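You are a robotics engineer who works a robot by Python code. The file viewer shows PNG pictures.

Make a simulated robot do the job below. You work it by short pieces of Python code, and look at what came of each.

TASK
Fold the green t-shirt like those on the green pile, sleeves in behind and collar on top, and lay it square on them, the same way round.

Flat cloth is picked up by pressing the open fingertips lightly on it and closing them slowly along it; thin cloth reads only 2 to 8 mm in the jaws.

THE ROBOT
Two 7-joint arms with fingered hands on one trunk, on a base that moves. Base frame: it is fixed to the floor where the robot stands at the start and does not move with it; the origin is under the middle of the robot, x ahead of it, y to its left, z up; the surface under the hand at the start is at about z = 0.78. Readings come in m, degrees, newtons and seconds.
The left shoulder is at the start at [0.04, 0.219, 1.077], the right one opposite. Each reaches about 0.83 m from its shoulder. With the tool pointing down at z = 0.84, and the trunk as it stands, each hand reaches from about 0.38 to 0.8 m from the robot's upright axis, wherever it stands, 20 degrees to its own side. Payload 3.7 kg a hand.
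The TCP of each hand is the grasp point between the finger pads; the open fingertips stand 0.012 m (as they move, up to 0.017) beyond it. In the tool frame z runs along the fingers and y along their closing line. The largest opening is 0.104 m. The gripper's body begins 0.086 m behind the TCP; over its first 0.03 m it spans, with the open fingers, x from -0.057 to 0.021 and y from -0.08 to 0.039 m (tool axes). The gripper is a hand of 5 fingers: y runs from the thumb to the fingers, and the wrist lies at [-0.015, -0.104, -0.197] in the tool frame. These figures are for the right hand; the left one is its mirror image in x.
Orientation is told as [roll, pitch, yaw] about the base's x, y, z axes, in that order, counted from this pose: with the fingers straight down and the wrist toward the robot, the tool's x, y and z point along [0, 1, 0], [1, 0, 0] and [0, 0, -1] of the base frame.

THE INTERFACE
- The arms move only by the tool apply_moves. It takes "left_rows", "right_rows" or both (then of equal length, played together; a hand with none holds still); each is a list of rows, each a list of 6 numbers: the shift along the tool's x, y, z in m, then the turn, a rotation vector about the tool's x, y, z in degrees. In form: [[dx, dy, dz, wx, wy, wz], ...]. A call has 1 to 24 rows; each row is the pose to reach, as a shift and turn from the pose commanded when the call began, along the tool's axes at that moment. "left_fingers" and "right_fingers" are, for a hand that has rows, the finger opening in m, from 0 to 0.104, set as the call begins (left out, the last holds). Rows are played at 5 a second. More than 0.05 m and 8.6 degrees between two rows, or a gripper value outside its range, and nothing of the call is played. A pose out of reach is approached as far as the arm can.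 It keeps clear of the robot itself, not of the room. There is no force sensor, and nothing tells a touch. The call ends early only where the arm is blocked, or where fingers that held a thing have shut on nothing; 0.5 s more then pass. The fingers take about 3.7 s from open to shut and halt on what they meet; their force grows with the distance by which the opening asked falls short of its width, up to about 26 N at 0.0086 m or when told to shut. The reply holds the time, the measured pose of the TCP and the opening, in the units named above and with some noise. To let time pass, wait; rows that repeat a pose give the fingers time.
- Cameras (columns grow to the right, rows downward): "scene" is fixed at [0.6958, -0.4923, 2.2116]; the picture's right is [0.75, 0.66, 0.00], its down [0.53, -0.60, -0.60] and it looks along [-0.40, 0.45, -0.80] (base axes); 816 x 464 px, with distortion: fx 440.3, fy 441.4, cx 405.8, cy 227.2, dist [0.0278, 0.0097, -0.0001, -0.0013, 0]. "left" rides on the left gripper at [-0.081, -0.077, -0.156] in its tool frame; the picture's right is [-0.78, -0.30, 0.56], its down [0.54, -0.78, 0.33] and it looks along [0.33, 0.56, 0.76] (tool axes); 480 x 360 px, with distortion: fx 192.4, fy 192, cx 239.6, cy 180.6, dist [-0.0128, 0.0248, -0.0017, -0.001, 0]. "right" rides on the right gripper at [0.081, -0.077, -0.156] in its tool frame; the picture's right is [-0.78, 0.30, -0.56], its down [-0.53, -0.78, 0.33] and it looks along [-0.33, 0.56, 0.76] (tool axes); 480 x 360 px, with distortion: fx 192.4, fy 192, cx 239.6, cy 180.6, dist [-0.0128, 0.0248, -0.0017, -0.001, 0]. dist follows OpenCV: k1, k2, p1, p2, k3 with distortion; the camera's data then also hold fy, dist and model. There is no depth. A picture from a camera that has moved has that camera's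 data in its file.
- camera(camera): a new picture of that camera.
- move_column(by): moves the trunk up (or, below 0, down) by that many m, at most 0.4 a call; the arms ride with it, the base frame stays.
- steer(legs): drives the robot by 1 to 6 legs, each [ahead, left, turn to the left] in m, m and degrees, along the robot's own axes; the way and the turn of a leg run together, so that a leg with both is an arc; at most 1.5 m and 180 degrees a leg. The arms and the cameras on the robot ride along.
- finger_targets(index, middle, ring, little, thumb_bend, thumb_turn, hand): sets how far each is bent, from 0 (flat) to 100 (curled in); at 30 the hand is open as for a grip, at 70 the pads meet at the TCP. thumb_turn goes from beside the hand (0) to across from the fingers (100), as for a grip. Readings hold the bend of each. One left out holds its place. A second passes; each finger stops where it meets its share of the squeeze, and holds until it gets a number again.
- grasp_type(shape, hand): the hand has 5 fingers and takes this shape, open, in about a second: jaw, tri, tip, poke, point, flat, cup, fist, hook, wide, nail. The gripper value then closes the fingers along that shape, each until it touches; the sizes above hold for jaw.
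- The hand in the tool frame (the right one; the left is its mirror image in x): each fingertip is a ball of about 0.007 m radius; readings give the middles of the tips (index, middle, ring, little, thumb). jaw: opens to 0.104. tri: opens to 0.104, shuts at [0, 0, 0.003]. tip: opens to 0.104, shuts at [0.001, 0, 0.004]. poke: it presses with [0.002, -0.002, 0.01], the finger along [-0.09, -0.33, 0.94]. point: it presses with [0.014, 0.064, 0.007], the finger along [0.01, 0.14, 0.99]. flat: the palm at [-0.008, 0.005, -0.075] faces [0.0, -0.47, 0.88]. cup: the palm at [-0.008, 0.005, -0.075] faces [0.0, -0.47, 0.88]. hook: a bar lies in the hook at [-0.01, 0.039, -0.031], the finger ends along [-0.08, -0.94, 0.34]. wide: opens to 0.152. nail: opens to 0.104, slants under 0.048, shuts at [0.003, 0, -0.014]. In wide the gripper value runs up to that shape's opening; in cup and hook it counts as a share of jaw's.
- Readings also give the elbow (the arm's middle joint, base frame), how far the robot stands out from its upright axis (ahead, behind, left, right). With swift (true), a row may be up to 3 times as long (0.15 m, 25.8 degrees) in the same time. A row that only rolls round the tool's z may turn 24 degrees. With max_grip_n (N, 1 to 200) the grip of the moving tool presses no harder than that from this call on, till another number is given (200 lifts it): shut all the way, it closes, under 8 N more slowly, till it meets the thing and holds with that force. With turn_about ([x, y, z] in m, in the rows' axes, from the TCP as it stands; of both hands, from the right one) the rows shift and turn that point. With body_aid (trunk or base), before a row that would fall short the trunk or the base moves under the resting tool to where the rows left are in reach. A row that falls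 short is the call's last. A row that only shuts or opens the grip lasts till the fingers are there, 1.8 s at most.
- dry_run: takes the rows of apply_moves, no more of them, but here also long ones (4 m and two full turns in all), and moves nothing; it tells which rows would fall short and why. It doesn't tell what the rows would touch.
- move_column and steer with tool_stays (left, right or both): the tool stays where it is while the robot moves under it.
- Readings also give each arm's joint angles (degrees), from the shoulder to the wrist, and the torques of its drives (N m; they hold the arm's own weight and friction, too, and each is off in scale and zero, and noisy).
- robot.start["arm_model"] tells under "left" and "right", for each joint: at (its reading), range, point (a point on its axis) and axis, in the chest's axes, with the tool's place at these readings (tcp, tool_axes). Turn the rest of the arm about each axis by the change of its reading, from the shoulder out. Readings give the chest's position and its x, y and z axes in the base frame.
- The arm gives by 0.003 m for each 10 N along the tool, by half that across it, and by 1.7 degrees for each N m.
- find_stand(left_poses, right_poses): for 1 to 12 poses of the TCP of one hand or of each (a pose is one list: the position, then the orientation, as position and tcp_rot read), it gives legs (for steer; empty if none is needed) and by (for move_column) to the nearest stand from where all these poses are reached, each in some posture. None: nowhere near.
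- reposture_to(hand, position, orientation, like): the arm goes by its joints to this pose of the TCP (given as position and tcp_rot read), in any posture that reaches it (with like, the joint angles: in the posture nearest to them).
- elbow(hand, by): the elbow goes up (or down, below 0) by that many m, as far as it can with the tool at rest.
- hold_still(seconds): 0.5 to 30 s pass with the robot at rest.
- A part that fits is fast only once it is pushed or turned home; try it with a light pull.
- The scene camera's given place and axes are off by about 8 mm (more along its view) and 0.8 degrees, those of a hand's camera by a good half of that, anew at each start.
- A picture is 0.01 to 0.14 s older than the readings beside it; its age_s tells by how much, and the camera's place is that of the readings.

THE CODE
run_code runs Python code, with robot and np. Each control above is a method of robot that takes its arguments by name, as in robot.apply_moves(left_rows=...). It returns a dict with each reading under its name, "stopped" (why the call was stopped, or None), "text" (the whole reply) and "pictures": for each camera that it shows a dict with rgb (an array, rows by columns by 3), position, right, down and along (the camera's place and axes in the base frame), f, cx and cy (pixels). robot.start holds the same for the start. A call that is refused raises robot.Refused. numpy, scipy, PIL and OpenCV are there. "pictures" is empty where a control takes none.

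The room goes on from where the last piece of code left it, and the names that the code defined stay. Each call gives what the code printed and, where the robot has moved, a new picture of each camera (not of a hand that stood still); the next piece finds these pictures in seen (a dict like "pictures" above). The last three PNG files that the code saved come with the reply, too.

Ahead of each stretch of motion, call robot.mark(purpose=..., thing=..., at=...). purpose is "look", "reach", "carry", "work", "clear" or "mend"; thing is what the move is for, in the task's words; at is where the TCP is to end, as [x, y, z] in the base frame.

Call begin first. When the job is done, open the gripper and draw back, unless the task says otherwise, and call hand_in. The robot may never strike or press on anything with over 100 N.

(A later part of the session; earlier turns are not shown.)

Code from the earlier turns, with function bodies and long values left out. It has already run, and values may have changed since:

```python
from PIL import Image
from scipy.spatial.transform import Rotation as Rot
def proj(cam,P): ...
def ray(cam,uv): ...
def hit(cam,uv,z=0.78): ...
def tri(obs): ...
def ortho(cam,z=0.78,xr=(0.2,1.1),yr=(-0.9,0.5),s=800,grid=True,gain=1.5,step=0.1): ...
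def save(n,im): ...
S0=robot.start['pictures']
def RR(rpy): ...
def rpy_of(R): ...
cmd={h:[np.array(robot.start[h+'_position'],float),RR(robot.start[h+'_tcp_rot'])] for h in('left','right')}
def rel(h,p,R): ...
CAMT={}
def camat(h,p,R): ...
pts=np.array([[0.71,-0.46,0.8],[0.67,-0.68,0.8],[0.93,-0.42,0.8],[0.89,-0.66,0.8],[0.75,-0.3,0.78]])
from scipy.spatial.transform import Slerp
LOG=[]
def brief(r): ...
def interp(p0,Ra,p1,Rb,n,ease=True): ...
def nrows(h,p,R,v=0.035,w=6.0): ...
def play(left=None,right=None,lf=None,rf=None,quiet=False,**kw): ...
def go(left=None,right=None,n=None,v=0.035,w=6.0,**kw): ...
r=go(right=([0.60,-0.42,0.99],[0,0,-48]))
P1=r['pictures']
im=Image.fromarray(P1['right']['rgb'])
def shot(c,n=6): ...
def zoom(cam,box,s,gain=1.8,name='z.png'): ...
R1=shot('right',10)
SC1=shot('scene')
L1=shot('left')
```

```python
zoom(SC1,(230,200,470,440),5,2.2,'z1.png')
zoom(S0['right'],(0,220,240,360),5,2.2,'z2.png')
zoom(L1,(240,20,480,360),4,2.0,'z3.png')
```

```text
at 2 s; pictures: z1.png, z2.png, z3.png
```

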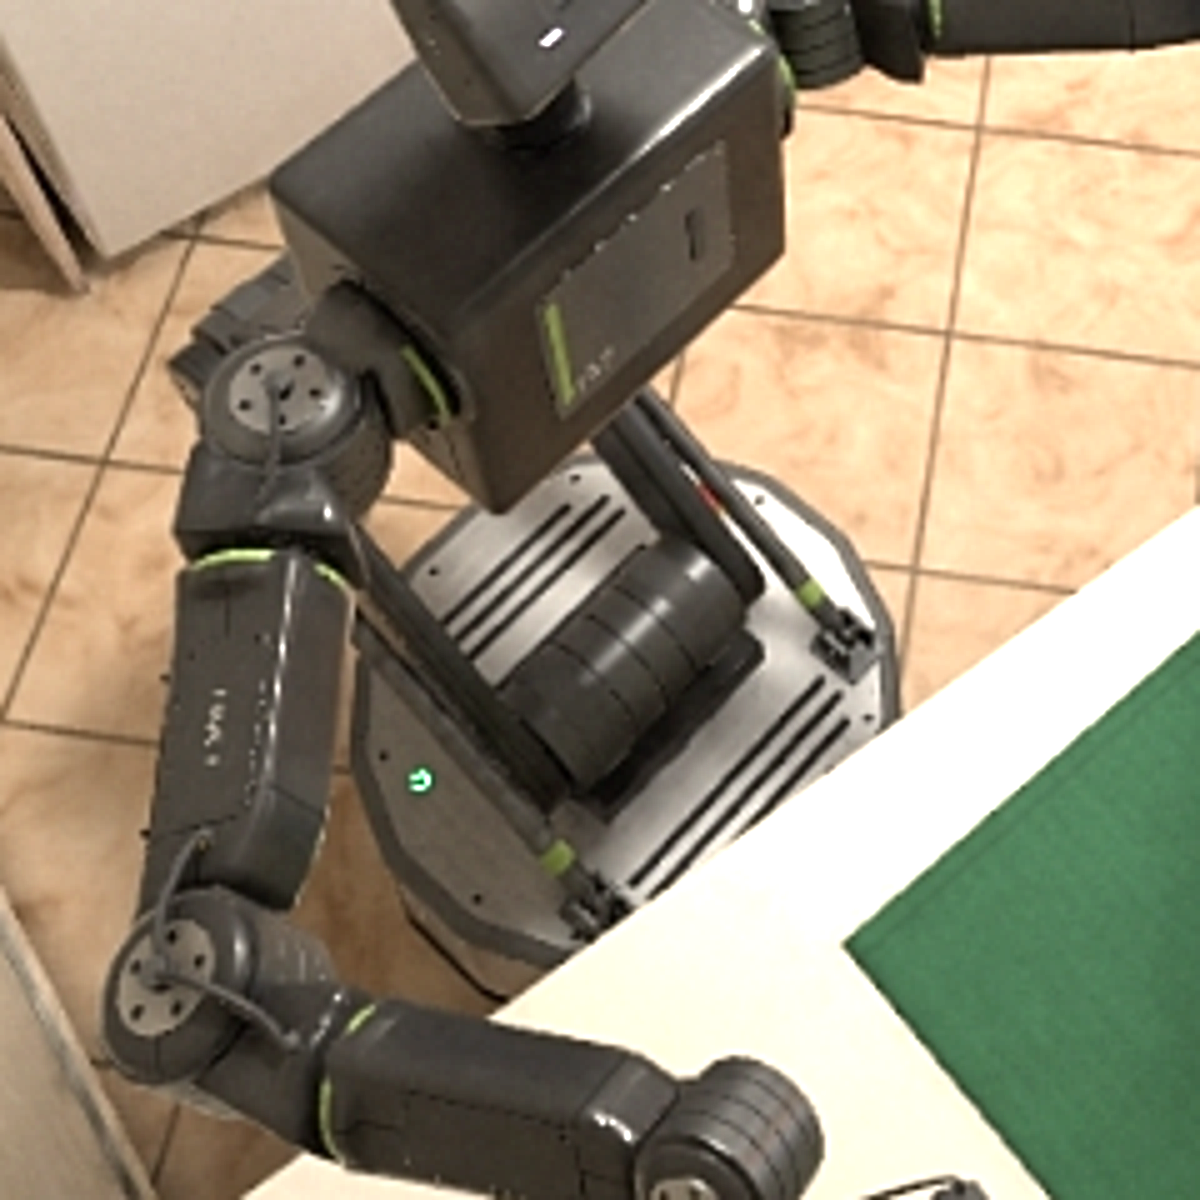

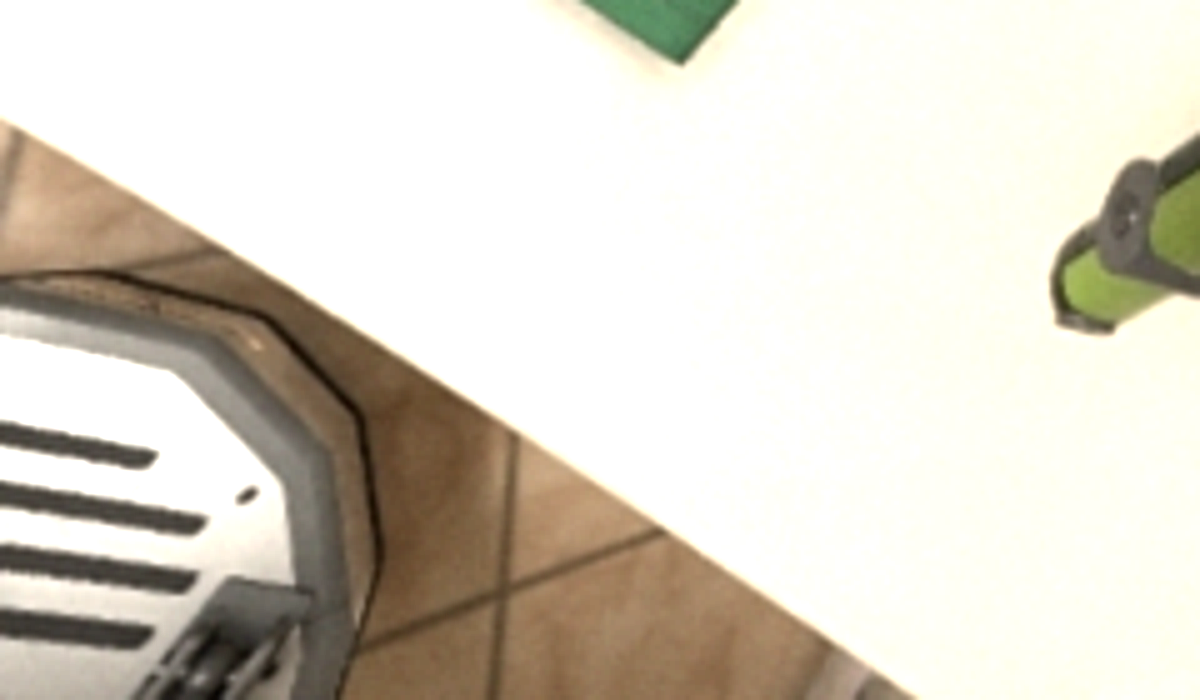

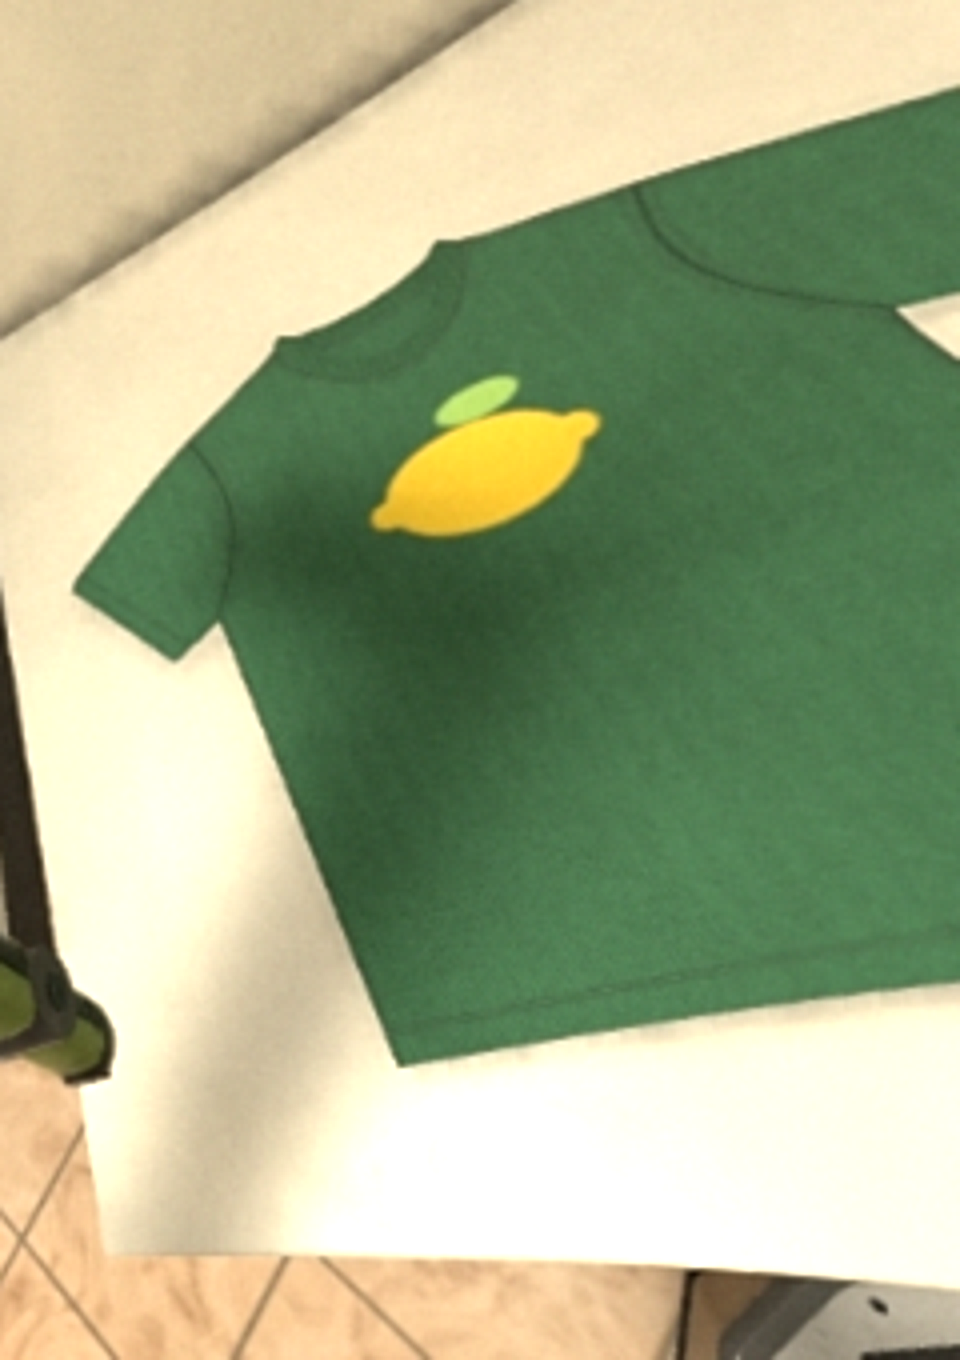

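```python
from scipy.optimize import least_squares
AM=robot.start['arm_model']
def fk(h,q,full=False):
    m=AM[h]; R=np.eye(3); t=np.zeros(3); pts=[]
    for i in range(7):
        a=np.array(m['axis'][i]);a/=np.linalg.norm(a);p=np.array(m['point'][i])
        pts.append(R@p+t)
        Ri=Rot.from_rotvec(a*np.radians(q[i]-m['at'][i])).as_matrix()
        t=R@(p-Ri@p)+t; R=R@Ri
    P=R@np.array(m['tcp'])+t; RT=R@np.array(m['tool_axes']).T
    return (P,RT,np.array(pts)) if full else (P,RT)
last=LOG[-1]
P,RT,pts=fk('right',last['right_joint angles'],True)
print(P+last['chest position'],rpy_of(RT),pts+last['chest position'])
for h in('left','right'):
    pts=np.array(AM[h]['point']); print(np.linalg.norm(pts[3]-pts[1]),np.linalg.norm(pts[5]-pts[3]), np.array(AM[h]['tool_axes'])@(pts[5]-AM[h]['tcp']), np.array(AM[h]['tool_axes'])@np.array(AM[h]['axis'][6]))
for p,e in [([0.32,-0.12,0.88],[0,0,82]),([0.32,-0.12,0.88],[0,0,60]),([0.45,-0.1,0.80],[0,0,82]),([0.45,-0.1,0.80],[0,-20,0])]:
    print(p,e,robot.dry_run(right_rows=[rel('right',p,RR(e))])['text'])
for p,e in [([0.66,-0.1,0.86],[30,0,-98]),([0.66,-0.1,0.86],[-30,0,-98]),([0.32,-0.1,0.86],[0,0,-98])]:
    print(p,e,RR(e)[:,2].round(2),robot.dry_run(left_rows=[rel('left',p,RR(e))])['text'])
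zoom(R1,(0,140,100,270),9,2.5,'z1.png')
```

```text
[ 0.59851957 -0.42045687  0.99293222] [ 8.67857027e-03 -2.53743371e-01 -4.82857191e+01] [[ 0.0407     -0.1508      1.0765    ]
 [ 0.04069786 -0.2194      1.07659997]
 [ 0.10255776 -0.29168665  1.07671645]
 [ 0.26084362 -0.44853827  1.08459447]
 [ 0.34904572 -0.42959323  1.1169768 ]
 [ 0.51716897 -0.35180221  1.18973331]
 [ 0.53937534 -0.37667214  1.14596182]]
0.31788598585027306 0.29344142516011607 [ 0.01505753 -0.10445448 -0.19728589] [ 8.7290000e-05 -6.0183335e-01 -7.9868895e-01]
0.31785539164846643 0.2934540509176862 [-0.01500854 -0.10451598 -0.19727432] [3.3530000e-05 6.0186681e-01 7.9867154e-01]
[0.32, -0.12, 0.88] [0, 0, 82] right hand would fall short: row 1 (row 1: joint 7 at its end (1 is at the shoulder); short by 0.087 m and 28.0 degrees; another posture of the arm reaches the last pose; with body_aid the robot looks for a place from which the rows are in reach)
right fingertips at the last pose, as now bent (base frame): [[0.321, -0.061, 0.878], [0.338, -0.063, 0.877], [0.355, -0.065, 0.881], [0.37, -0.069, 0.9], [0.311, -0.178, 0.879]]
[0.32, -0.12, 0.88] [0, 0, 60] every row is in reach
right fingertips at the last pose, as now bent (base frame): [[0.343, -0.066, 0.878], [0.358, -0.074, 0.877], [0.373, -0.082, 0.881], [0.385, -0.092, 0.9], [0.289, -0.171, 0.879]]
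[0.45, -0.1, 0.8] [0, 0, 82] right hand would fall short: row 1 (row 1: joint 7 at its end (1 is at the shoulder); short by 0.122 m and 39.0 degrees; another posture of the arm reaches the last pose; with body_aid the robot looks for a place from which the rows are in reach)
right fingertips at the last pose, as now bent (base frame): [[0.451, -0.041, 0.798], [0.468, -0.043, 0.797], [0.485, -0.045, 0.801], [0.5, -0.049, 0.82], [0.441, -0.158, 0.799]]
[0.45, -0.1, 0.8] [0, -20, 0] every row is in reach
right fingertips at the last pose, as now bent (base frame): [[0.505, -0.094, 0.818], [0.506, -0.111, 0.817], [0.504, -0.128, 0.821], [0.496, -0.143, 0.838], [0.394, -0.1, 0.779]]
[0.66, -0.1, 0.86] [30, 0, -98] [ 0.5  -0.07 -0.87] every row is in reach
left fingertips at the last pose, as now bent (base frame): [[0.647, -0.157, 0.856], [0.662, -0.16, 0.864], [0.675, -0.163, 0.876], [0.678, -0.16, 0.899], [0.668, -0.042, 0.86]]
[0.66, -0.1, 0.86] [-30, 0, -98] [-0.5   0.07 -0.87] left hand would fall short: row 1 (row 1: the arm is stretched; short by 0.147 m and 41.0 degrees; no clear posture reaches the last pose from here; it does with the base 0.3 m ahead and 0.0 to the left; with body_aid the robot looks for a place from which the rows are in reach)
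left fingertips at the last pose, as now bent (base frame): [[0.644, -0.156, 0.862], [0.658, -0.159, 0.853], [0.675, -0.163, 0.848], [0.697, -0.163, 0.857], [0.666, -0.041, 0.86]]
[0.32, -0.1, 0.86] [0, 0, -98] [ 0.  0. -1.] every row is in reach
left fingertips at the last pose, as now bent (base frame): [[0.305, -0.156, 0.858], [0.322, -0.159, 0.857], [0.338, -0.163, 0.861], [0.353, -0.162, 0.88], [0.327, -0.041, 0.859]]
at 2 s; pictures: scene, z1.png
```

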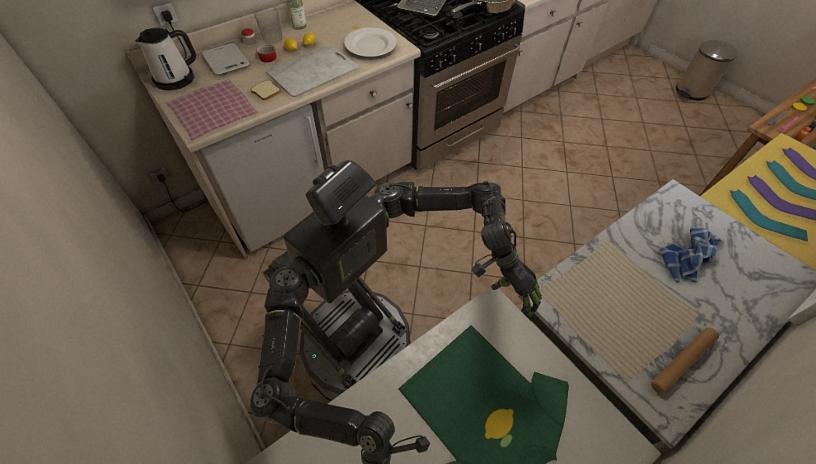

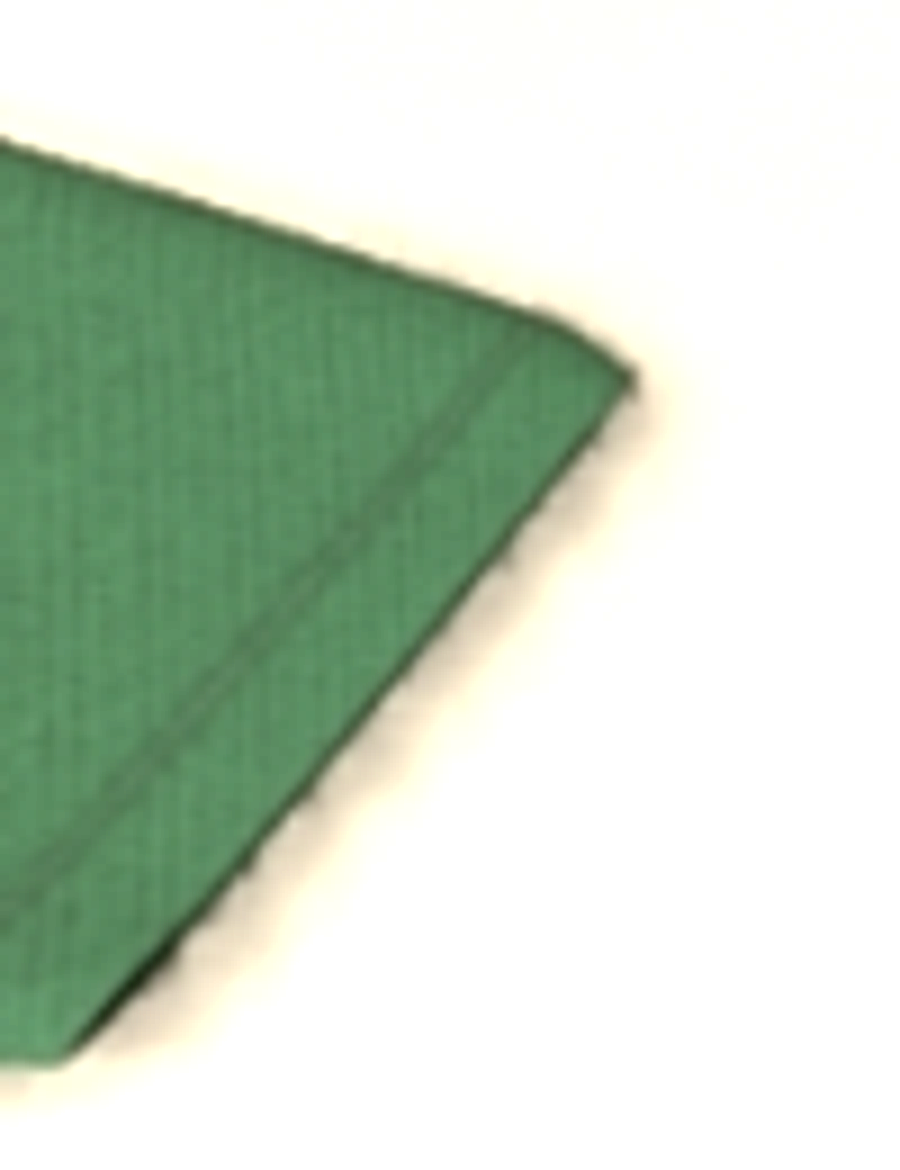

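```python
zoom(S0['right'],(40,0,270,250),5,2.0,'z1.png')
zoom(SC1,(380,270,680,464),5,1.8,'z2.png')
```

```text
at 2 s; pictures: z1.png, z2.png
```

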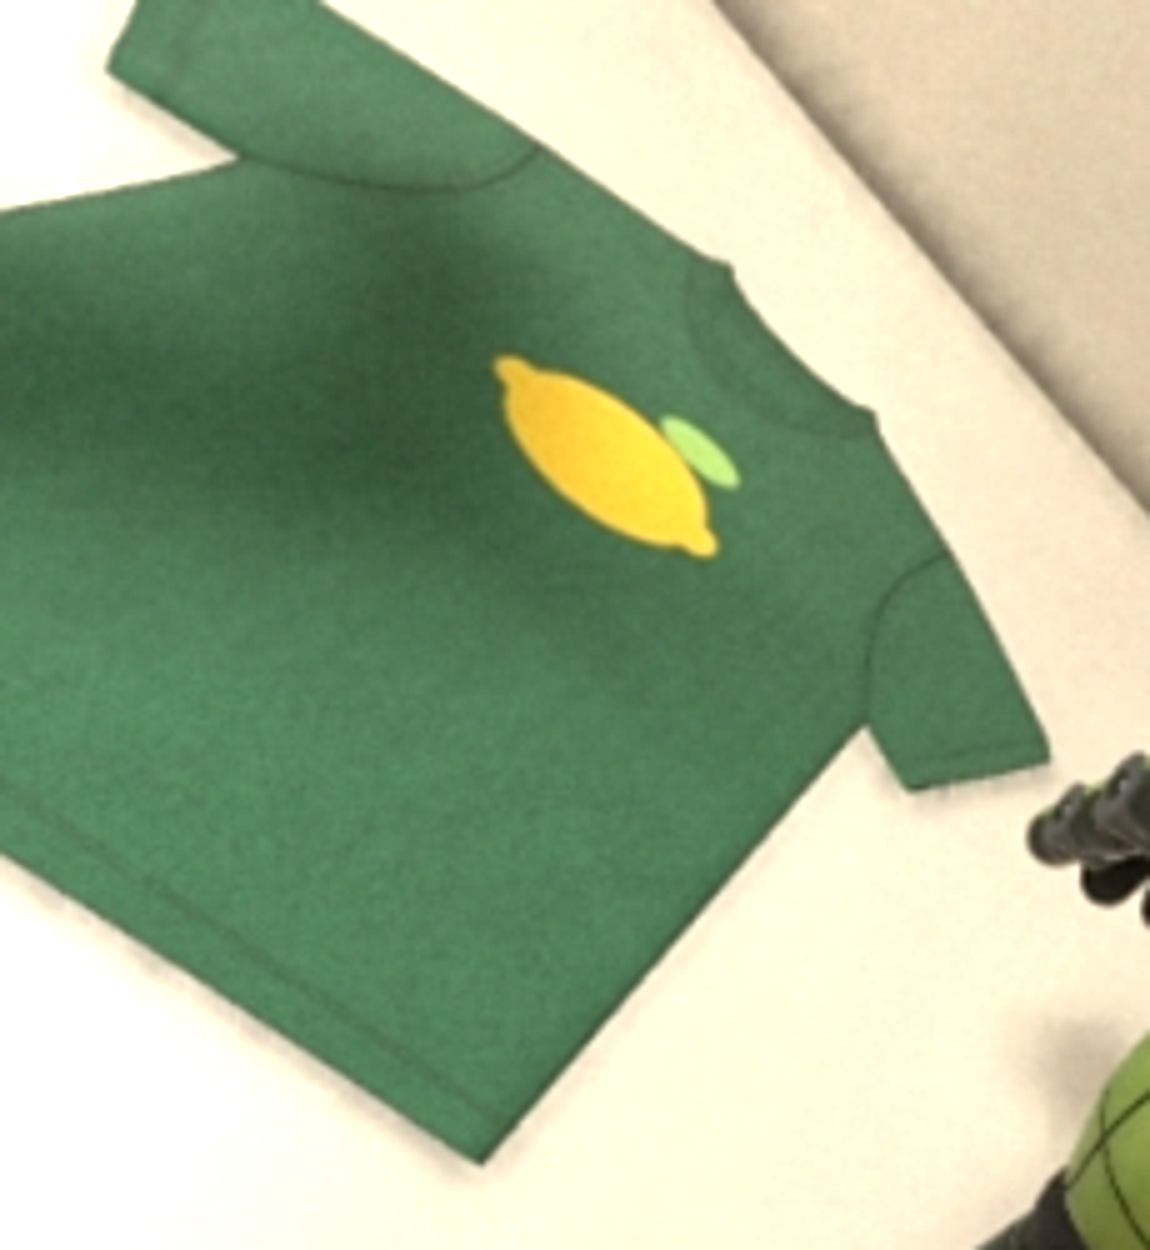

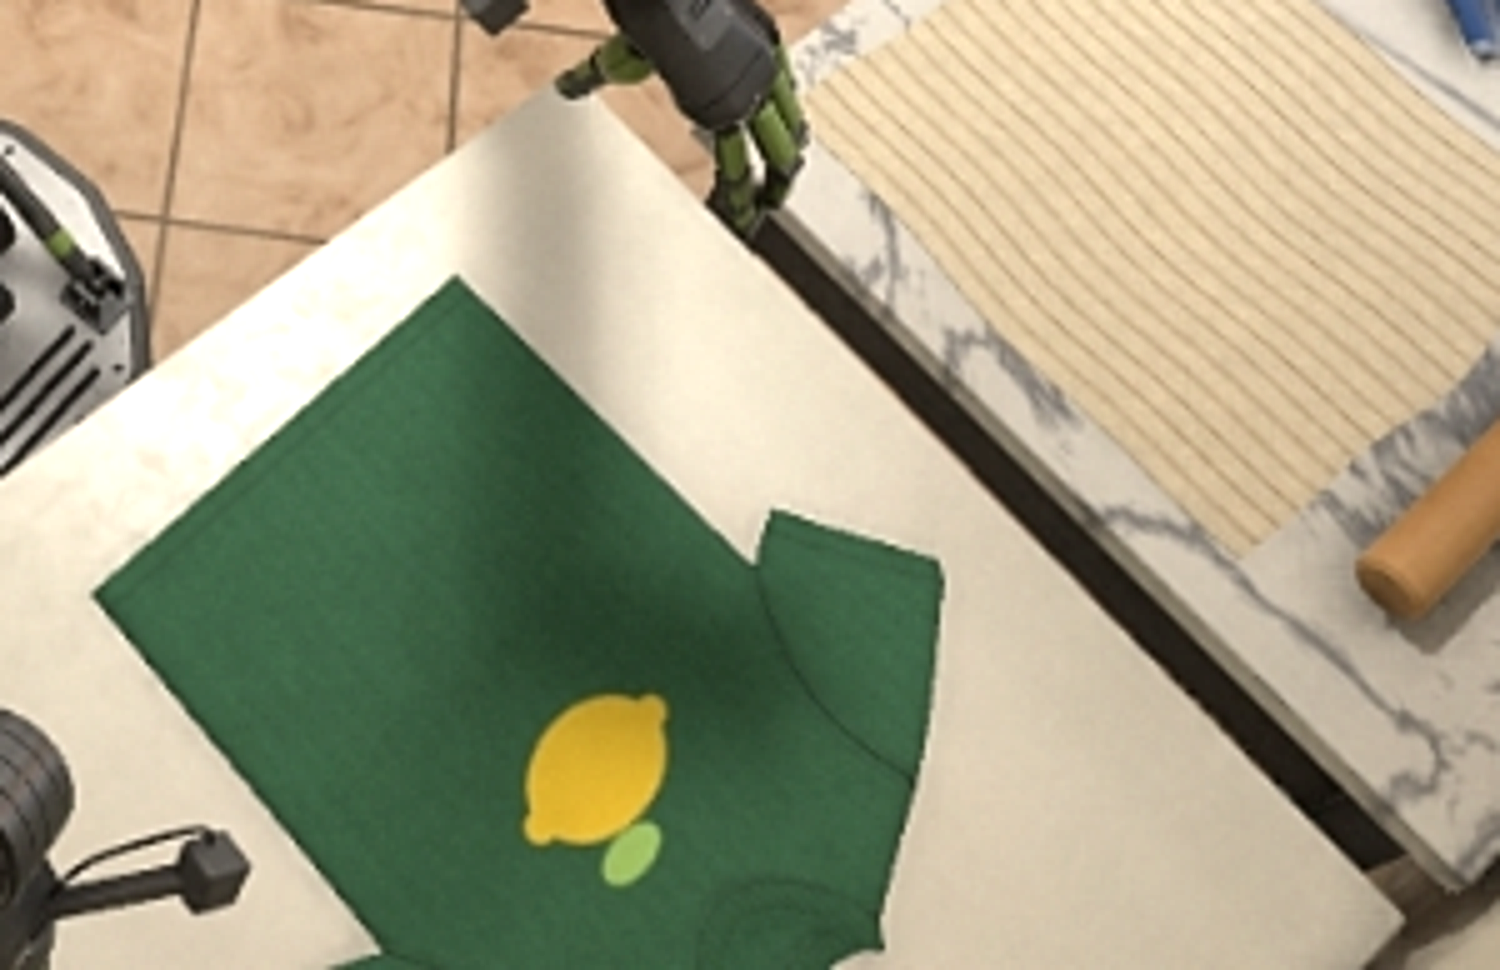

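```python
def Z(box,s,d): return {k:np.array([box[0]+(v[0]+.5)/s-.5,box[1]+(v[1]+.5)/s-.5]) for k,v in d.items()}
OBS=[]
OBS.append(('left',L1,Z((240,20),4,dict(cL=(277,339),cR=(438,240),sLt=(73,590),sLb=(175,661),aL=(220,621),hL=(401,1067),aR=(895,310),leaf=(477,401),nL=(383,517),nR=(589,422),shL=(190,444),shR=(636,186),tFL=(107,1253)))))
OBS.append(('right',S0['right'],Z((40,0),5,dict(cL=(731,266),cR=(875,411),sLb=(106,68),aL=(240,158),aR=(865,723),sRt=(1051,760),sRb=(912,792),hR=(482,1165),leaf=(700,452),nL=(510,368),nR=(704,545),shL=(540,148),shR=(948,552)))))
OBS.append(('right',R1,Z((0,140),9,dict(sRt=(640,378),sRb=(60,1066)))))
OBS.append(('scene',SC1,Z((380,270),5,dict(cL=(885,949),sLt=(942,563),sLb=(773,509),aL=(755,568),hL=(457,274),hR=(93,595),aR=(381,953),leaf=(632,853),nL=(653,709),nR=(538,830),shL=(915,778),tBL=(1405,918)))))
def corr(cam,c):
    B=np.array([cam['right'],cam['down'],cam['along']]).T
    U,_,Vt=np.linalg.svd(B);B=U@Vt
    B2=B@Rot.from_rotvec(np.radians(c[:3])).as_matrix()
    o=dict(cam);o['position']=cam['position']+B@c[3:6];o['right'],o['down'],o['along']=B2.T
    return o
def bundle(OBS,z0=0.783,zs=0.01,free={}):
    names=sorted({k for _,_,d in OBS for k in d})
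    init={}
    for c,cam,d in OBS:
        for k,uv in d.items(): init.setdefault(k,hit(cam,uv,free.get(k,z0)))
    x0=np.r_[np.zeros(18+3*len(OBS)),z0,np.concatenate([init[k] for k in names])]
    ci={'left':0,'right':6,'scene':12}; o=18+3*len(OBS)
    def f(x,rep=False):
        res=[]; P=dict(zip(names,x[o+1:].reshape(-1,3)))
        for i,(c,cam,d) in enumerate(OBS):
            cc=corr(cam,x[ci[c]:ci[c]+6]); dp=x[18+3*i:21+3*i]; cc['position']=cc['position']+dp
            res+=list(dp/(0.0015 if c!='scene' else 1e-4))
            e={k:proj(cc,P[k])-uv for k,uv in d.items()}
            for v in e.values(): res+=list(v/0.4)
            if rep: print(c,'rms',np.sqrt(np.mean(np.square(list(e.values())))).round(2),dp.round(4))
        for c,i in ci.items():
            s=(0.8,0.008) if c=='scene' else (0.45,0.004)
            res+=list(x[i:i+3]/s[0])+list(x[i+3:i+6]/s[1])
        res.append((x[o]-z0)/zs)
        for k in names:
            if k in free: res.append((P[k][2]-free[k])/0.03)
            else: res.append((P[k][2]-(x[o]-(0.003 if k[0]=='t' else 0)))/0.001)
        return np.array(res)
    s=least_squares(f,x0,x_scale=np.r_[np.tile([1,1,1,.01,.01,.01],3),np.full(len(x0)-18,.01)],loss='soft_l1'); x=s.x; f(x,True)
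    C={c:x[i:i+6] for c,i in ci.items()}
    cov=np.linalg.inv(s.jac.T@s.jac)
    print('z',x[o].round(4),'+-',np.sqrt(cov[o,o]).round(4),{k:v.round(4).tolist() for k,v in C.items()})
    return C,dict(zip(names,x[o+1:].reshape(-1,3))),x[o]
CC,PT,ZC=bundle(OBS)
for k,v in PT.items(): print(k,v.round(4))
hem=(PT['hL']+PT['hR'])/2; col=(PT['cL']+PT['cR'])/2
es=(col-hem)[:2];es/=np.linalg.norm(es);et=np.array([-es[1],es[0]])
print('axis',np.degrees(np.arctan2(es[1],es[0])),hem)
ST={k:np.array([(v-hem)[:2]@es,(v-hem)[:2]@et]) for k,v in PT.items()}
for k,v in ST.items(): print(k,v.round(3))
sc=corr(SC1,CC['scene'])
for X,Y in [(272,185),(470,325),(497,512)]:
    uv=Z((230,200),5,dict(a=(X,Y)))['a']; d=ray(sc,uv); print((sc['position']+d*(-0.14-sc['position'][1])/d[1]).round(3))
for X,Y in [(770,35),(785,255)]:
    uv=Z((230,200),5,dict(a=(X,Y)))['a']; d=ray(sc,uv); print((sc['position']+d*(0.14-sc['position'][1])/d[1]).round(3))
```

```text
left rms 0.24 [-0.0001 -0.0001  0.0003]
right rms 0.32 [-0.0006 -0.0005 -0.0001]
right rms 0.11 [ 0.0006  0.0004 -0.0002]
scene rms 0.33 [ 0.  0. -0.]
z 0.7839 +- 0.005 {'left': [0.3635, 0.2296, 0.4234, -0.0005, -0.0006, -0.0023], 'right': [0.434, 0.0059, 0.0644, -0.0048, 0.0038, -0.0012], 'scene': [0.0426, 1.1735, -0.0234, 0.0091, -0.0002, 0.0021]}
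aL [0.725  0.1347 0.7835]
aR [ 0.6775 -0.1967  0.7833]
cL [ 0.8947 -0.0037  0.7831]
cR [ 0.8792 -0.1108  0.7838]
hL [0.4642 0.1704 0.7839]
hR [ 0.4176 -0.159   0.7838]
leaf [ 0.7578 -0.0586  0.7843]
nL [0.7246 0.0205 0.784 ]
nR [ 0.708  -0.0873  0.7845]
sLb [0.7158 0.1737 0.7851]
sLt [0.8135 0.2162 0.7838]
sRb [ 0.6582 -0.2325  0.7843]
sRt [ 0.739  -0.3018  0.7836]
shL [0.8623 0.0886 0.7836]
shR [ 0.8216 -0.1899  0.7843]
tBL [1.113  0.2139 0.7809]
tFL [0.4315 0.3602 0.7809]
axis -8.032576077841947 [0.44090868 0.00567916 0.78385865]
aL [0.263 0.167]
aR [ 0.263 -0.167]
cL [0.451 0.054]
cR [ 0.45  -0.054]
hL [0.    0.166]
hR [-0.    -0.166]
leaf [ 0.323 -0.019]
nL [0.279 0.054]
nR [ 0.277 -0.055]
sLb [0.249 0.205]
sLt [0.34  0.261]
sRb [ 0.248 -0.205]
sRt [ 0.338 -0.263]
shL [0.406 0.141]
shR [ 0.404 -0.14 ]
tBL [0.636 0.3  ]
tFL [-0.059  0.35 ]
[-0.044 -0.14   1.16 ]
[ 0.13  -0.14   1.192]
[ 0.108 -0.14   0.946]
[0.091 0.14  1.153]
[0.098 0.14  0.915]
at 2 s; pictures: none, as the robot has not moved
```

```python
TH=np.radians(-12.0); eu=np.array([np.cos(TH),np.sin(TH),0]); ev=np.array([-np.sin(TH),np.cos(TH),0]); ez=np.array([0,0,1.])
def W(u,v,z): return u*eu+v*ev+z*ez
def UV(p): return np.array([p@eu,p@ev,p[2]])
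for k,v in PT.items(): print(k,UV(v).round(3),end='; ')
print()
c=corr(R1,CC['right'])
pile=Z((150,80),8,dict(FL=(178,128),FR=(700,232),NLtop=(305,790),NLbot=(275,866),cLtop=(478,886),cLbot=(456,924),cRtop=(775,855),cRbot=(753,902),NR=(836,815),n1=(325,290),n2=(690,340),tab=(783,178)))
for z in(0.785,0.80,0.815):
    print(z,{k:UV(hit(c,uv,z))[:2].round(3).tolist() for k,uv in pile.items()})
def ik(h,p,R,base,q0,zel=None,cz=1.076):
    Rb=Rot.from_euler('z',base[2],degrees=True).as_matrix(); o=np.array([base[0],base[1],cz])
    pl=Rb.T@(p-o); Rl=Rb.T@R; rg=np.array(AM[h]['range'])
    def f(q):
        P,RT,pts=fk(h,q,True)
        e=np.r_[(P-pl)*100,Rot.from_matrix(RT@Rl.T).as_rotvec()*20,(q-q0)*0.0005]
        if zel is not None: e=np.r_[e,(pts[3,2]+cz-zel)*2]
        return e
    s=least_squares(f,np.clip(q0,rg[:,0]+3,rg[:,1]-3),bounds=(rg[:,0]+2,rg[:,1]-2))
    P,RT,pts=fk(h,s.x,True)
    return s.x,np.linalg.norm(P-pl),(Rb@pts.T).T+o
def RT_(yaw,fwd=0,side=0):
    # yaw relative to the table; fwd: fingertips lean away from robot; side: fingertips lean to the left
    return Rot.from_rotvec(np.radians(side)*eu).as_matrix()@Rot.from_rotvec(-np.radians(fwd)*ev).as_matrix()@RR([0,0,yaw-12])
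qL=np.array([102,36,-67,90,70,-97,49.]); qR=np.array([90,49,-68,75,50,-97,64.])
def test(h,uvz,ori,buv,hd,q0=None,zel=None,cz=1.076):
    b=W(*buv,0); q,e,pts=ik(h,W(*uvz),RT_(*ori),(b[0],b[1],hd-12),(qL if h=='left' else qR) if q0 is None else q0,zel,cz)
    print(h,uvz,ori,'err',round(e,3),'q',q.round(0),'elb',UV(pts[3]).round(2),'wr',UV(pts[5]).round(2))
for buv,hd in[((0.18,0.08),-5),((0.18,0.10),-15)]:
    print(buv,hd)
    test('left',(0.83,0.035,0.795),(-86,12,0),buv,hd)
    test('left',(0.83,-0.10,1.15),(-90,12,-35),buv,hd)
    test('left',(0.83,0.22,0.795),(-90,12,-20),buv,hd)
    test('right',(0.47,0.01,0.795),(94,0,0),buv,hd)
    test('right',(0.47,-0.10,1.15),(90,0,20),buv,hd)
    test('right',(0.47,0.22,0.795),(90,0,0),buv,hd)
```

```text
aL [0.681 0.283 0.783]; aR [ 0.704 -0.052  0.783]; cL [0.876 0.182 0.783]; cR [0.883 0.074 0.784]; hL [0.419 0.263 0.784]; hR [ 0.442 -0.069  0.784]; leaf [0.753 0.1   0.784]; nL [0.705 0.171 0.784]; nR [0.711 0.062 0.784]; sLb [0.664 0.319 0.785]; sLt [0.751 0.381 0.784]; sRb [ 0.692 -0.091  0.784]; sRt [ 0.786 -0.142  0.784]; shL [0.825 0.266 0.784]; shR [ 0.843 -0.015  0.784]; tBL [1.044 0.441 0.781]; tFL [0.347 0.442 0.781]; 
0.785 {'FL': [0.991, -0.316], 'FR': [1.001, -0.505], 'NLtop': [0.787, -0.322], 'NLbot': [0.767, -0.311], 'cLtop': [0.759, -0.366], 'cLbot': [0.749, -0.357], 'cRtop': [0.763, -0.47], 'cRbot': [0.749, -0.457], 'NR': [0.776, -0.499], 'n1': [0.944, -0.353], 'n2': [0.952, -0.488], 'tab': [1.038, -0.555]}
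0.8 {'FL': [0.977, -0.31], 'FR': [0.987, -0.491], 'NLtop': [0.782, -0.316], 'NLbot': [0.763, -0.305], 'cLtop': [0.755, -0.358], 'cLbot': [0.745, -0.35], 'cRtop': [0.759, -0.457], 'cRbot': [0.745, -0.445], 'NR': [0.771, -0.485], 'n1': [0.932, -0.345], 'n2': [0.94, -0.474], 'tab': [1.022, -0.539]}
0.815 {'FL': [0.963, -0.304], 'FR': [0.972, -0.477], 'NLtop': [0.776, -0.309], 'NLbot': [0.758, -0.299], 'cLtop': [0.75, -0.35], 'cLbot': [0.741, -0.342], 'cRtop': [0.754, -0.445], 'cRbot': [0.741, -0.433], 'NR': [0.766, -0.471], 'n1': [0.92, -0.337], 'n2': [0.928, -0.461], 'tab': [1.006, -0.523]}
(0.18, 0.08) -5
left (0.83, 0.035, 0.795) (-86, 12, 0) err 0.0 q [ 72.   6. -60.  40.  84. -62. -63.] elb [0.54 0.29 0.99] wr [0.8  0.14 0.99]
left (0.83, -0.1, 1.15) (-90, 12, -35) err 0.006 q [104. -11. -44.   8. 109. -65. -71.] elb [0.53 0.19 1.16] wr [0.79 0.1  1.25]
left (0.83, 0.22, 0.795) (-90, 12, -20) err 0.0 q [ 61.  25. -36.  39. 100. -77. -93.] elb [0.51 0.4  0.95] wr [0.8  0.39 0.94]
right (0.47, 0.01, 0.795) (94, 0, 0) err 0.0 q [ 59.  44. -73. 127.  83. -64. -23.] elb [ 0.39 -0.37  0.96] wr [ 0.49 -0.09  0.99]
right (0.47, -0.1, 1.15) (90, 0, 20) err 0.0 q [  73.   34.   -7.  110.  123. -106.   -5.] elb [ 0.44 -0.34  1.02] wr [ 0.49 -0.27  1.3 ]
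right (0.47, 0.22, 0.795) (90, 0, 0) err 0.0 q [ 67.   5. -85. 107.  65. -62.   5.] elb [ 0.49 -0.18  0.95] wr [0.49 0.12 0.99]
(0.18, 0.1) -15
left (0.83, 0.035, 0.795) (-86, 12, 0) err 0.0 q [ 69.  23. -63.  57.  83. -60. -51.] elb [0.57 0.33 0.98] wr [0.8  0.14 0.99]
left (0.83, -0.1, 1.15) (-90, 12, -35) err 0.0 q [ 94.   5. -38.  35.  94. -65. -53.] elb [0.58 0.23 1.11] wr [0.8  0.1  1.25]
left (0.83, 0.22, 0.795) (-90, 12, -20) err 0.0 q [ 49.  40. -29.  58. 102. -73. -84.] elb [0.52 0.44 0.92] wr [0.8  0.39 0.94]
right (0.47, 0.01, 0.795) (94, 0, 0) err 0.0 q [ 57.  34. -70. 119.  86. -71. -33.] elb [ 0.34 -0.34  0.94] wr [ 0.49 -0.09  0.99]
right (0.47, -0.1, 1.15) (90, 0, 20) err 0.0 q [  76.   26.  -14.  101.  121. -108.  -15.] elb [ 0.4  -0.33  1.03] wr [ 0.49 -0.27  1.3 ]
right (0.47, 0.22, 0.795) (90, 0, 0) err 0.0 q [ 65.  -1. -84. 103.  70. -64.  -5.] elb [ 0.44 -0.17  0.94] wr [0.49 0.12 0.99]
at 2 s; pictures: none, as the robot has not moved
```

```python
pR=np.array([0.30,-0.01,0.92]); eR=[0,0,104]
q,e,pts=ik('right',pR,RR(eR),(0,0,0),qR,zel=1.03)
print(q.round(0),e,pts[3].round(3))
robot.mark(purpose='reach',thing='the green t-shirt, at its hem',at=pR.tolist())
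r=robot.reposture_to(hand='right',position=pR.tolist(),orientation=eR,like=q.round(1).tolist())
LOG.append(r); brief(r)
cmd['right']=[np.array(r['right_position']),RR(r['right_tcp_rot'])]
R2=shot('right'); zoom(R2,(0,0,480,360),3,2.0,'z1.png')
```

```text
[ 78.  35. -68. 124. 101. -72. -17.] 4.591184557963874e-07 [ 0.304 -0.385  1.029]
t=8.8 stopped=None
 left: p=[0.5537, 0.1714, 1.0873] rot=[-0.1, 0.4, 0.5] w=0.1036 elbow=[0.2999, 0.3909, 1.1389] q=[102.0, 36.1, -67.2, 89.9, 69.9, -97.3, 49.1]
 right: p=[0.2998, -0.01, 0.9205] rot=[-0.2, 0.2, 104.0] w=0.1037 elbow=[0.307, -0.384, 1.0239] q=[77.3, 34.5, -66.9, 124.6, 99.9, -73.3, -15.9]
 base=[0.0023, -0.0016, 0.2] chest=[0.0022, 0.0005, 1.0756] out=[0.63, 0.39, 0.47, 0.46]
at 9 s; pictures: scene, right, z1.png
```

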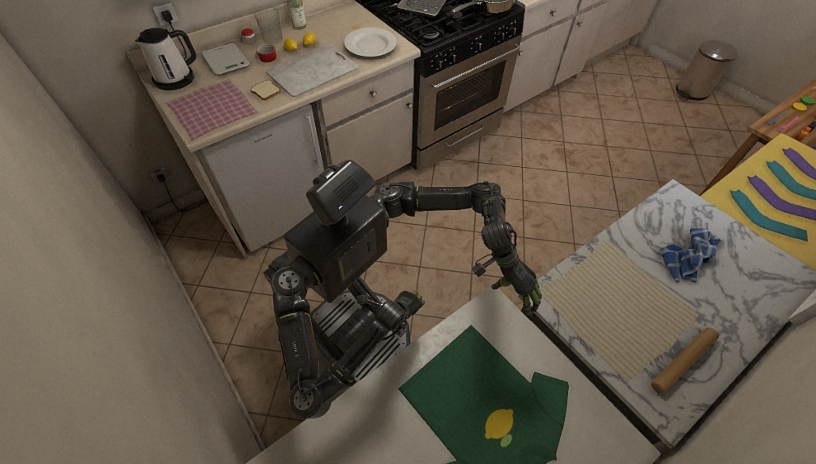

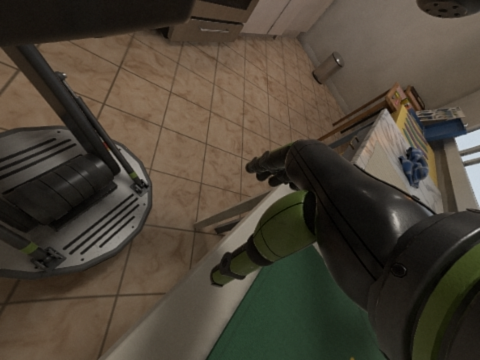

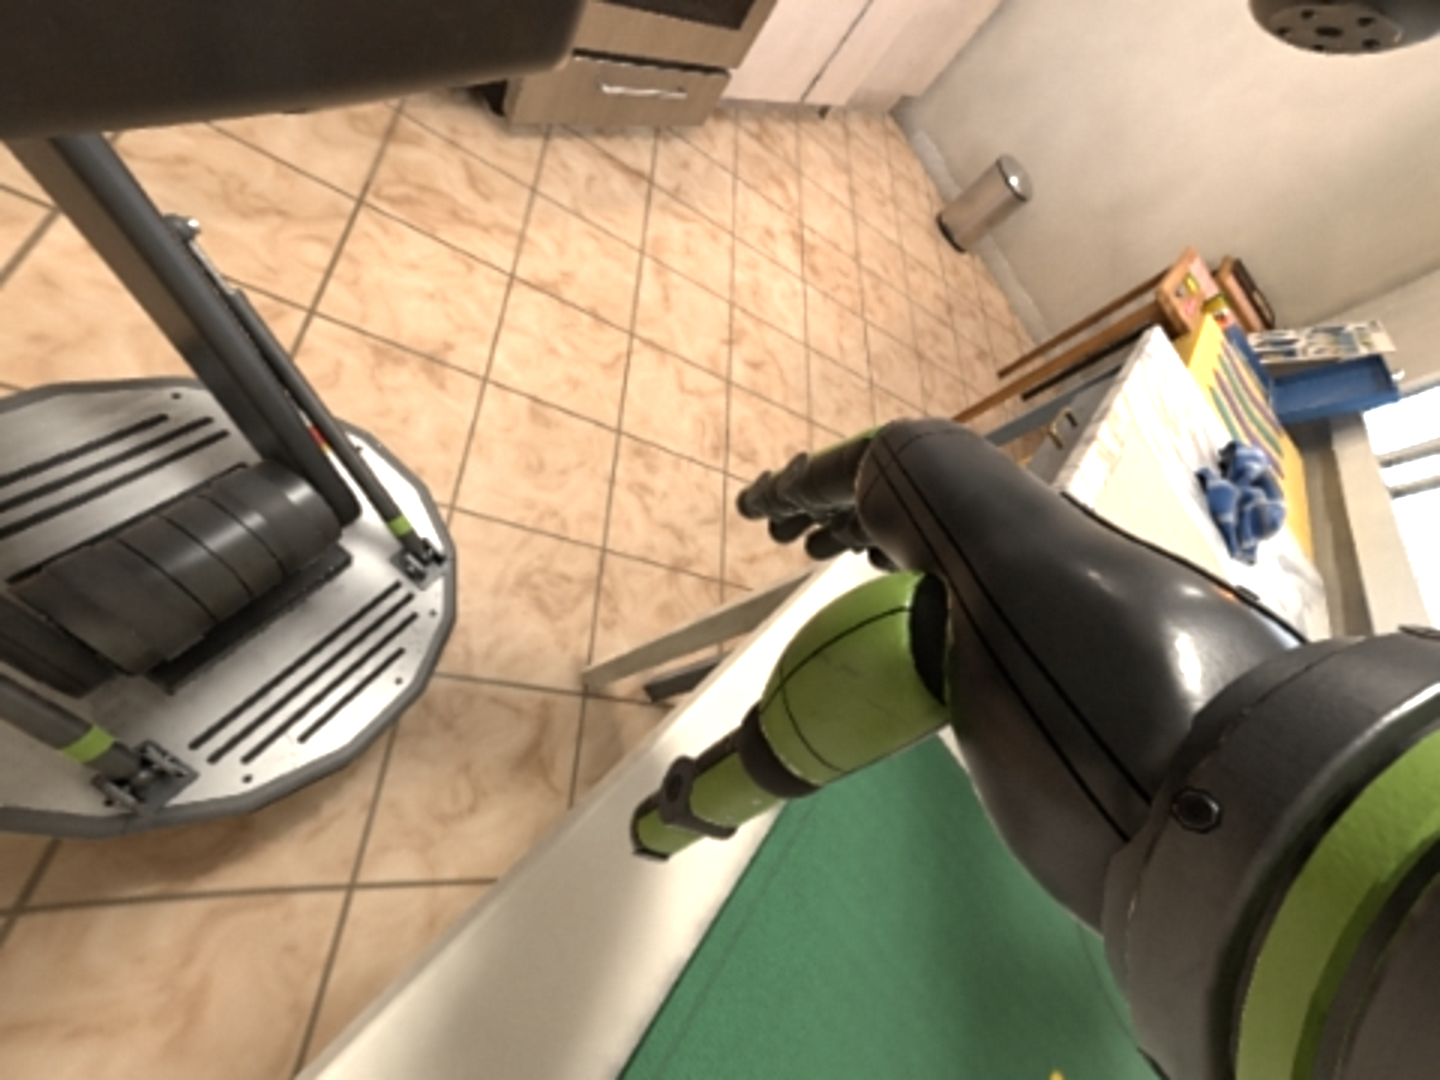

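```python
c=corr(R2,CC['right'])
for n,uv,z in [('leg',(590,688),0),('leg2',(650,700),0),('edge floor',(500,880),0),('edge',(500,890),0.781),('edge2',(325,1075),0.781),('base',(365,760),0.22)]:
    print(n,UV(hit(c,np.array(uv)/3-1/3,z)).round(3))
def leg_to(x,y,hd,cur):
    d=Rot.from_euler('z',-cur[2],degrees=True).as_matrix()[:2,:2]@(np.array([x,y])-cur[:2]); th=np.radians(hd-cur[2])
    V=np.eye(2) if abs(th)<1e-4 else np.array([[np.sin(th),-(1-np.cos(th))],[1-np.cos(th),np.sin(th)]])/th
    a=np.linalg.solve(V,d); return [float(a[0]),float(a[1]),float(hd-cur[2])]
def sync(r):
    for h in('left','right'): cmd[h]=[np.array(r[h+'_position'],float),RR(r[h+'_tcp_rot'])]
b=W(0.18,0.08,0); lg=leg_to(b[0],b[1],-24,np.array(LOG[-1]['robot x, y, heading'])); print(lg)
robot.mark(purpose='reach',thing='the green t-shirt',at=W(0.47,0.01,0.92).round(3).tolist())
r=robot.steer(legs=[lg]); LOG.append(r); brief(r); sync(r)
R3=shot('right');L3=shot('left');SC3=shot('scene')
xr=(0.3,1.0);yr=(-0.4,0.35)
save('o1.png',np.hstack([ortho(corr(R3,CC['right']),ZC,xr,yr,1000),ortho(corr(L3,CC['left']),ZC,xr,yr,1000)]))
```

```text
leg [0.404 0.379 0.   ]
leg2 [0.501 0.466 0.   ]
edge floor [0.551 0.076 0.   ]
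edge [ 0.34  -0.023  0.781]
edge2 [ 0.342 -0.093  0.781]
base [0.268 0.012 0.22 ]
[0.1788855801769743, 0.08138063259390796, -24.2]
t=11.0 stopped=None
 left: p=[0.7669, -0.0296, 1.0872] rot=[-0.1, 0.4, -23.8] w=0.1037 elbow=[0.6262, 0.2762, 1.139] q=[102.0, 36.2, -67.2, 90.0, 69.9, -97.3, 49.1]
 right: p=[0.4611, -0.0903, 0.92] rot=[0.2, 0.0, 79.7] w=0.1037 elbow=[0.3128, -0.4341, 1.0242] q=[77.2, 34.5, -66.8, 124.4, 100.3, -73.3, -16.0]
 base=[0.191, 0.0432, -24.3] chest=[0.1941, 0.0416, 1.0755] out=[0.63, 0.39, 0.47, 0.46]
at 11 s; pictures: scene, right, left, o1.png
```

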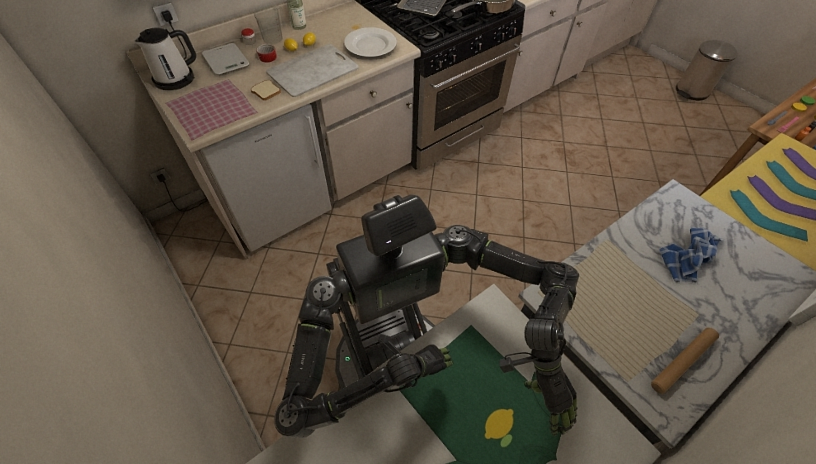

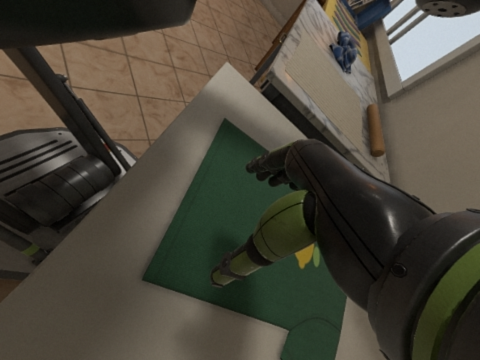

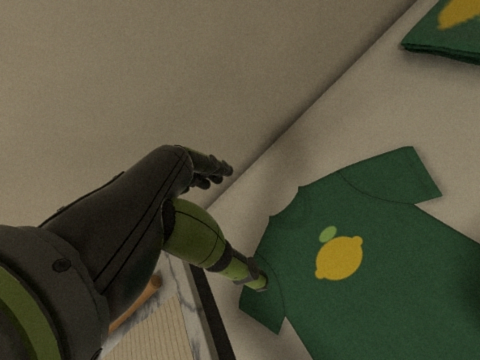

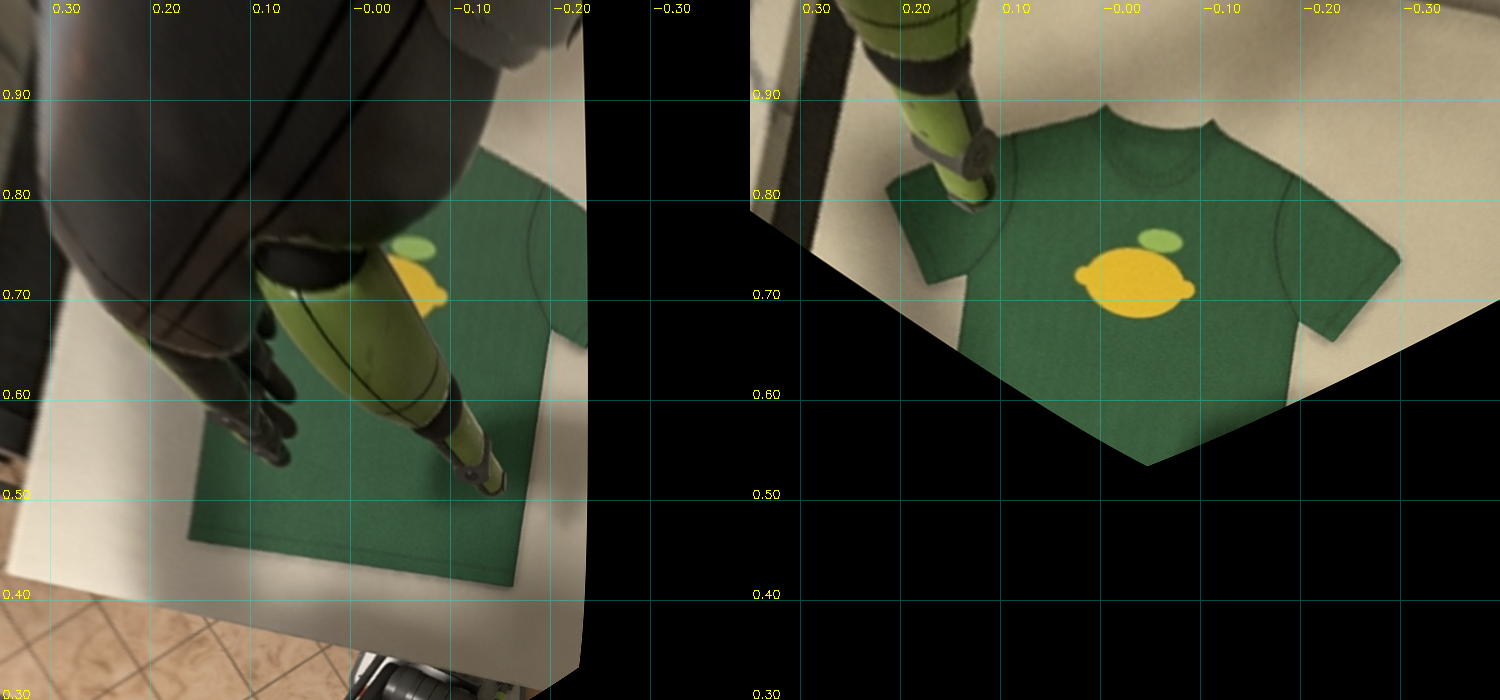

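```python
zoom(L3,(225,130,480,360),5,2.0,'z1.png')
zoom(R3,(120,50,360,360),4,2.0,'z2.png')
zoom(L3,(385,0,480,80),12,2.8,'z3.png')
```

```text
at 11 s; pictures: z1.png, z2.png, z3.png
```

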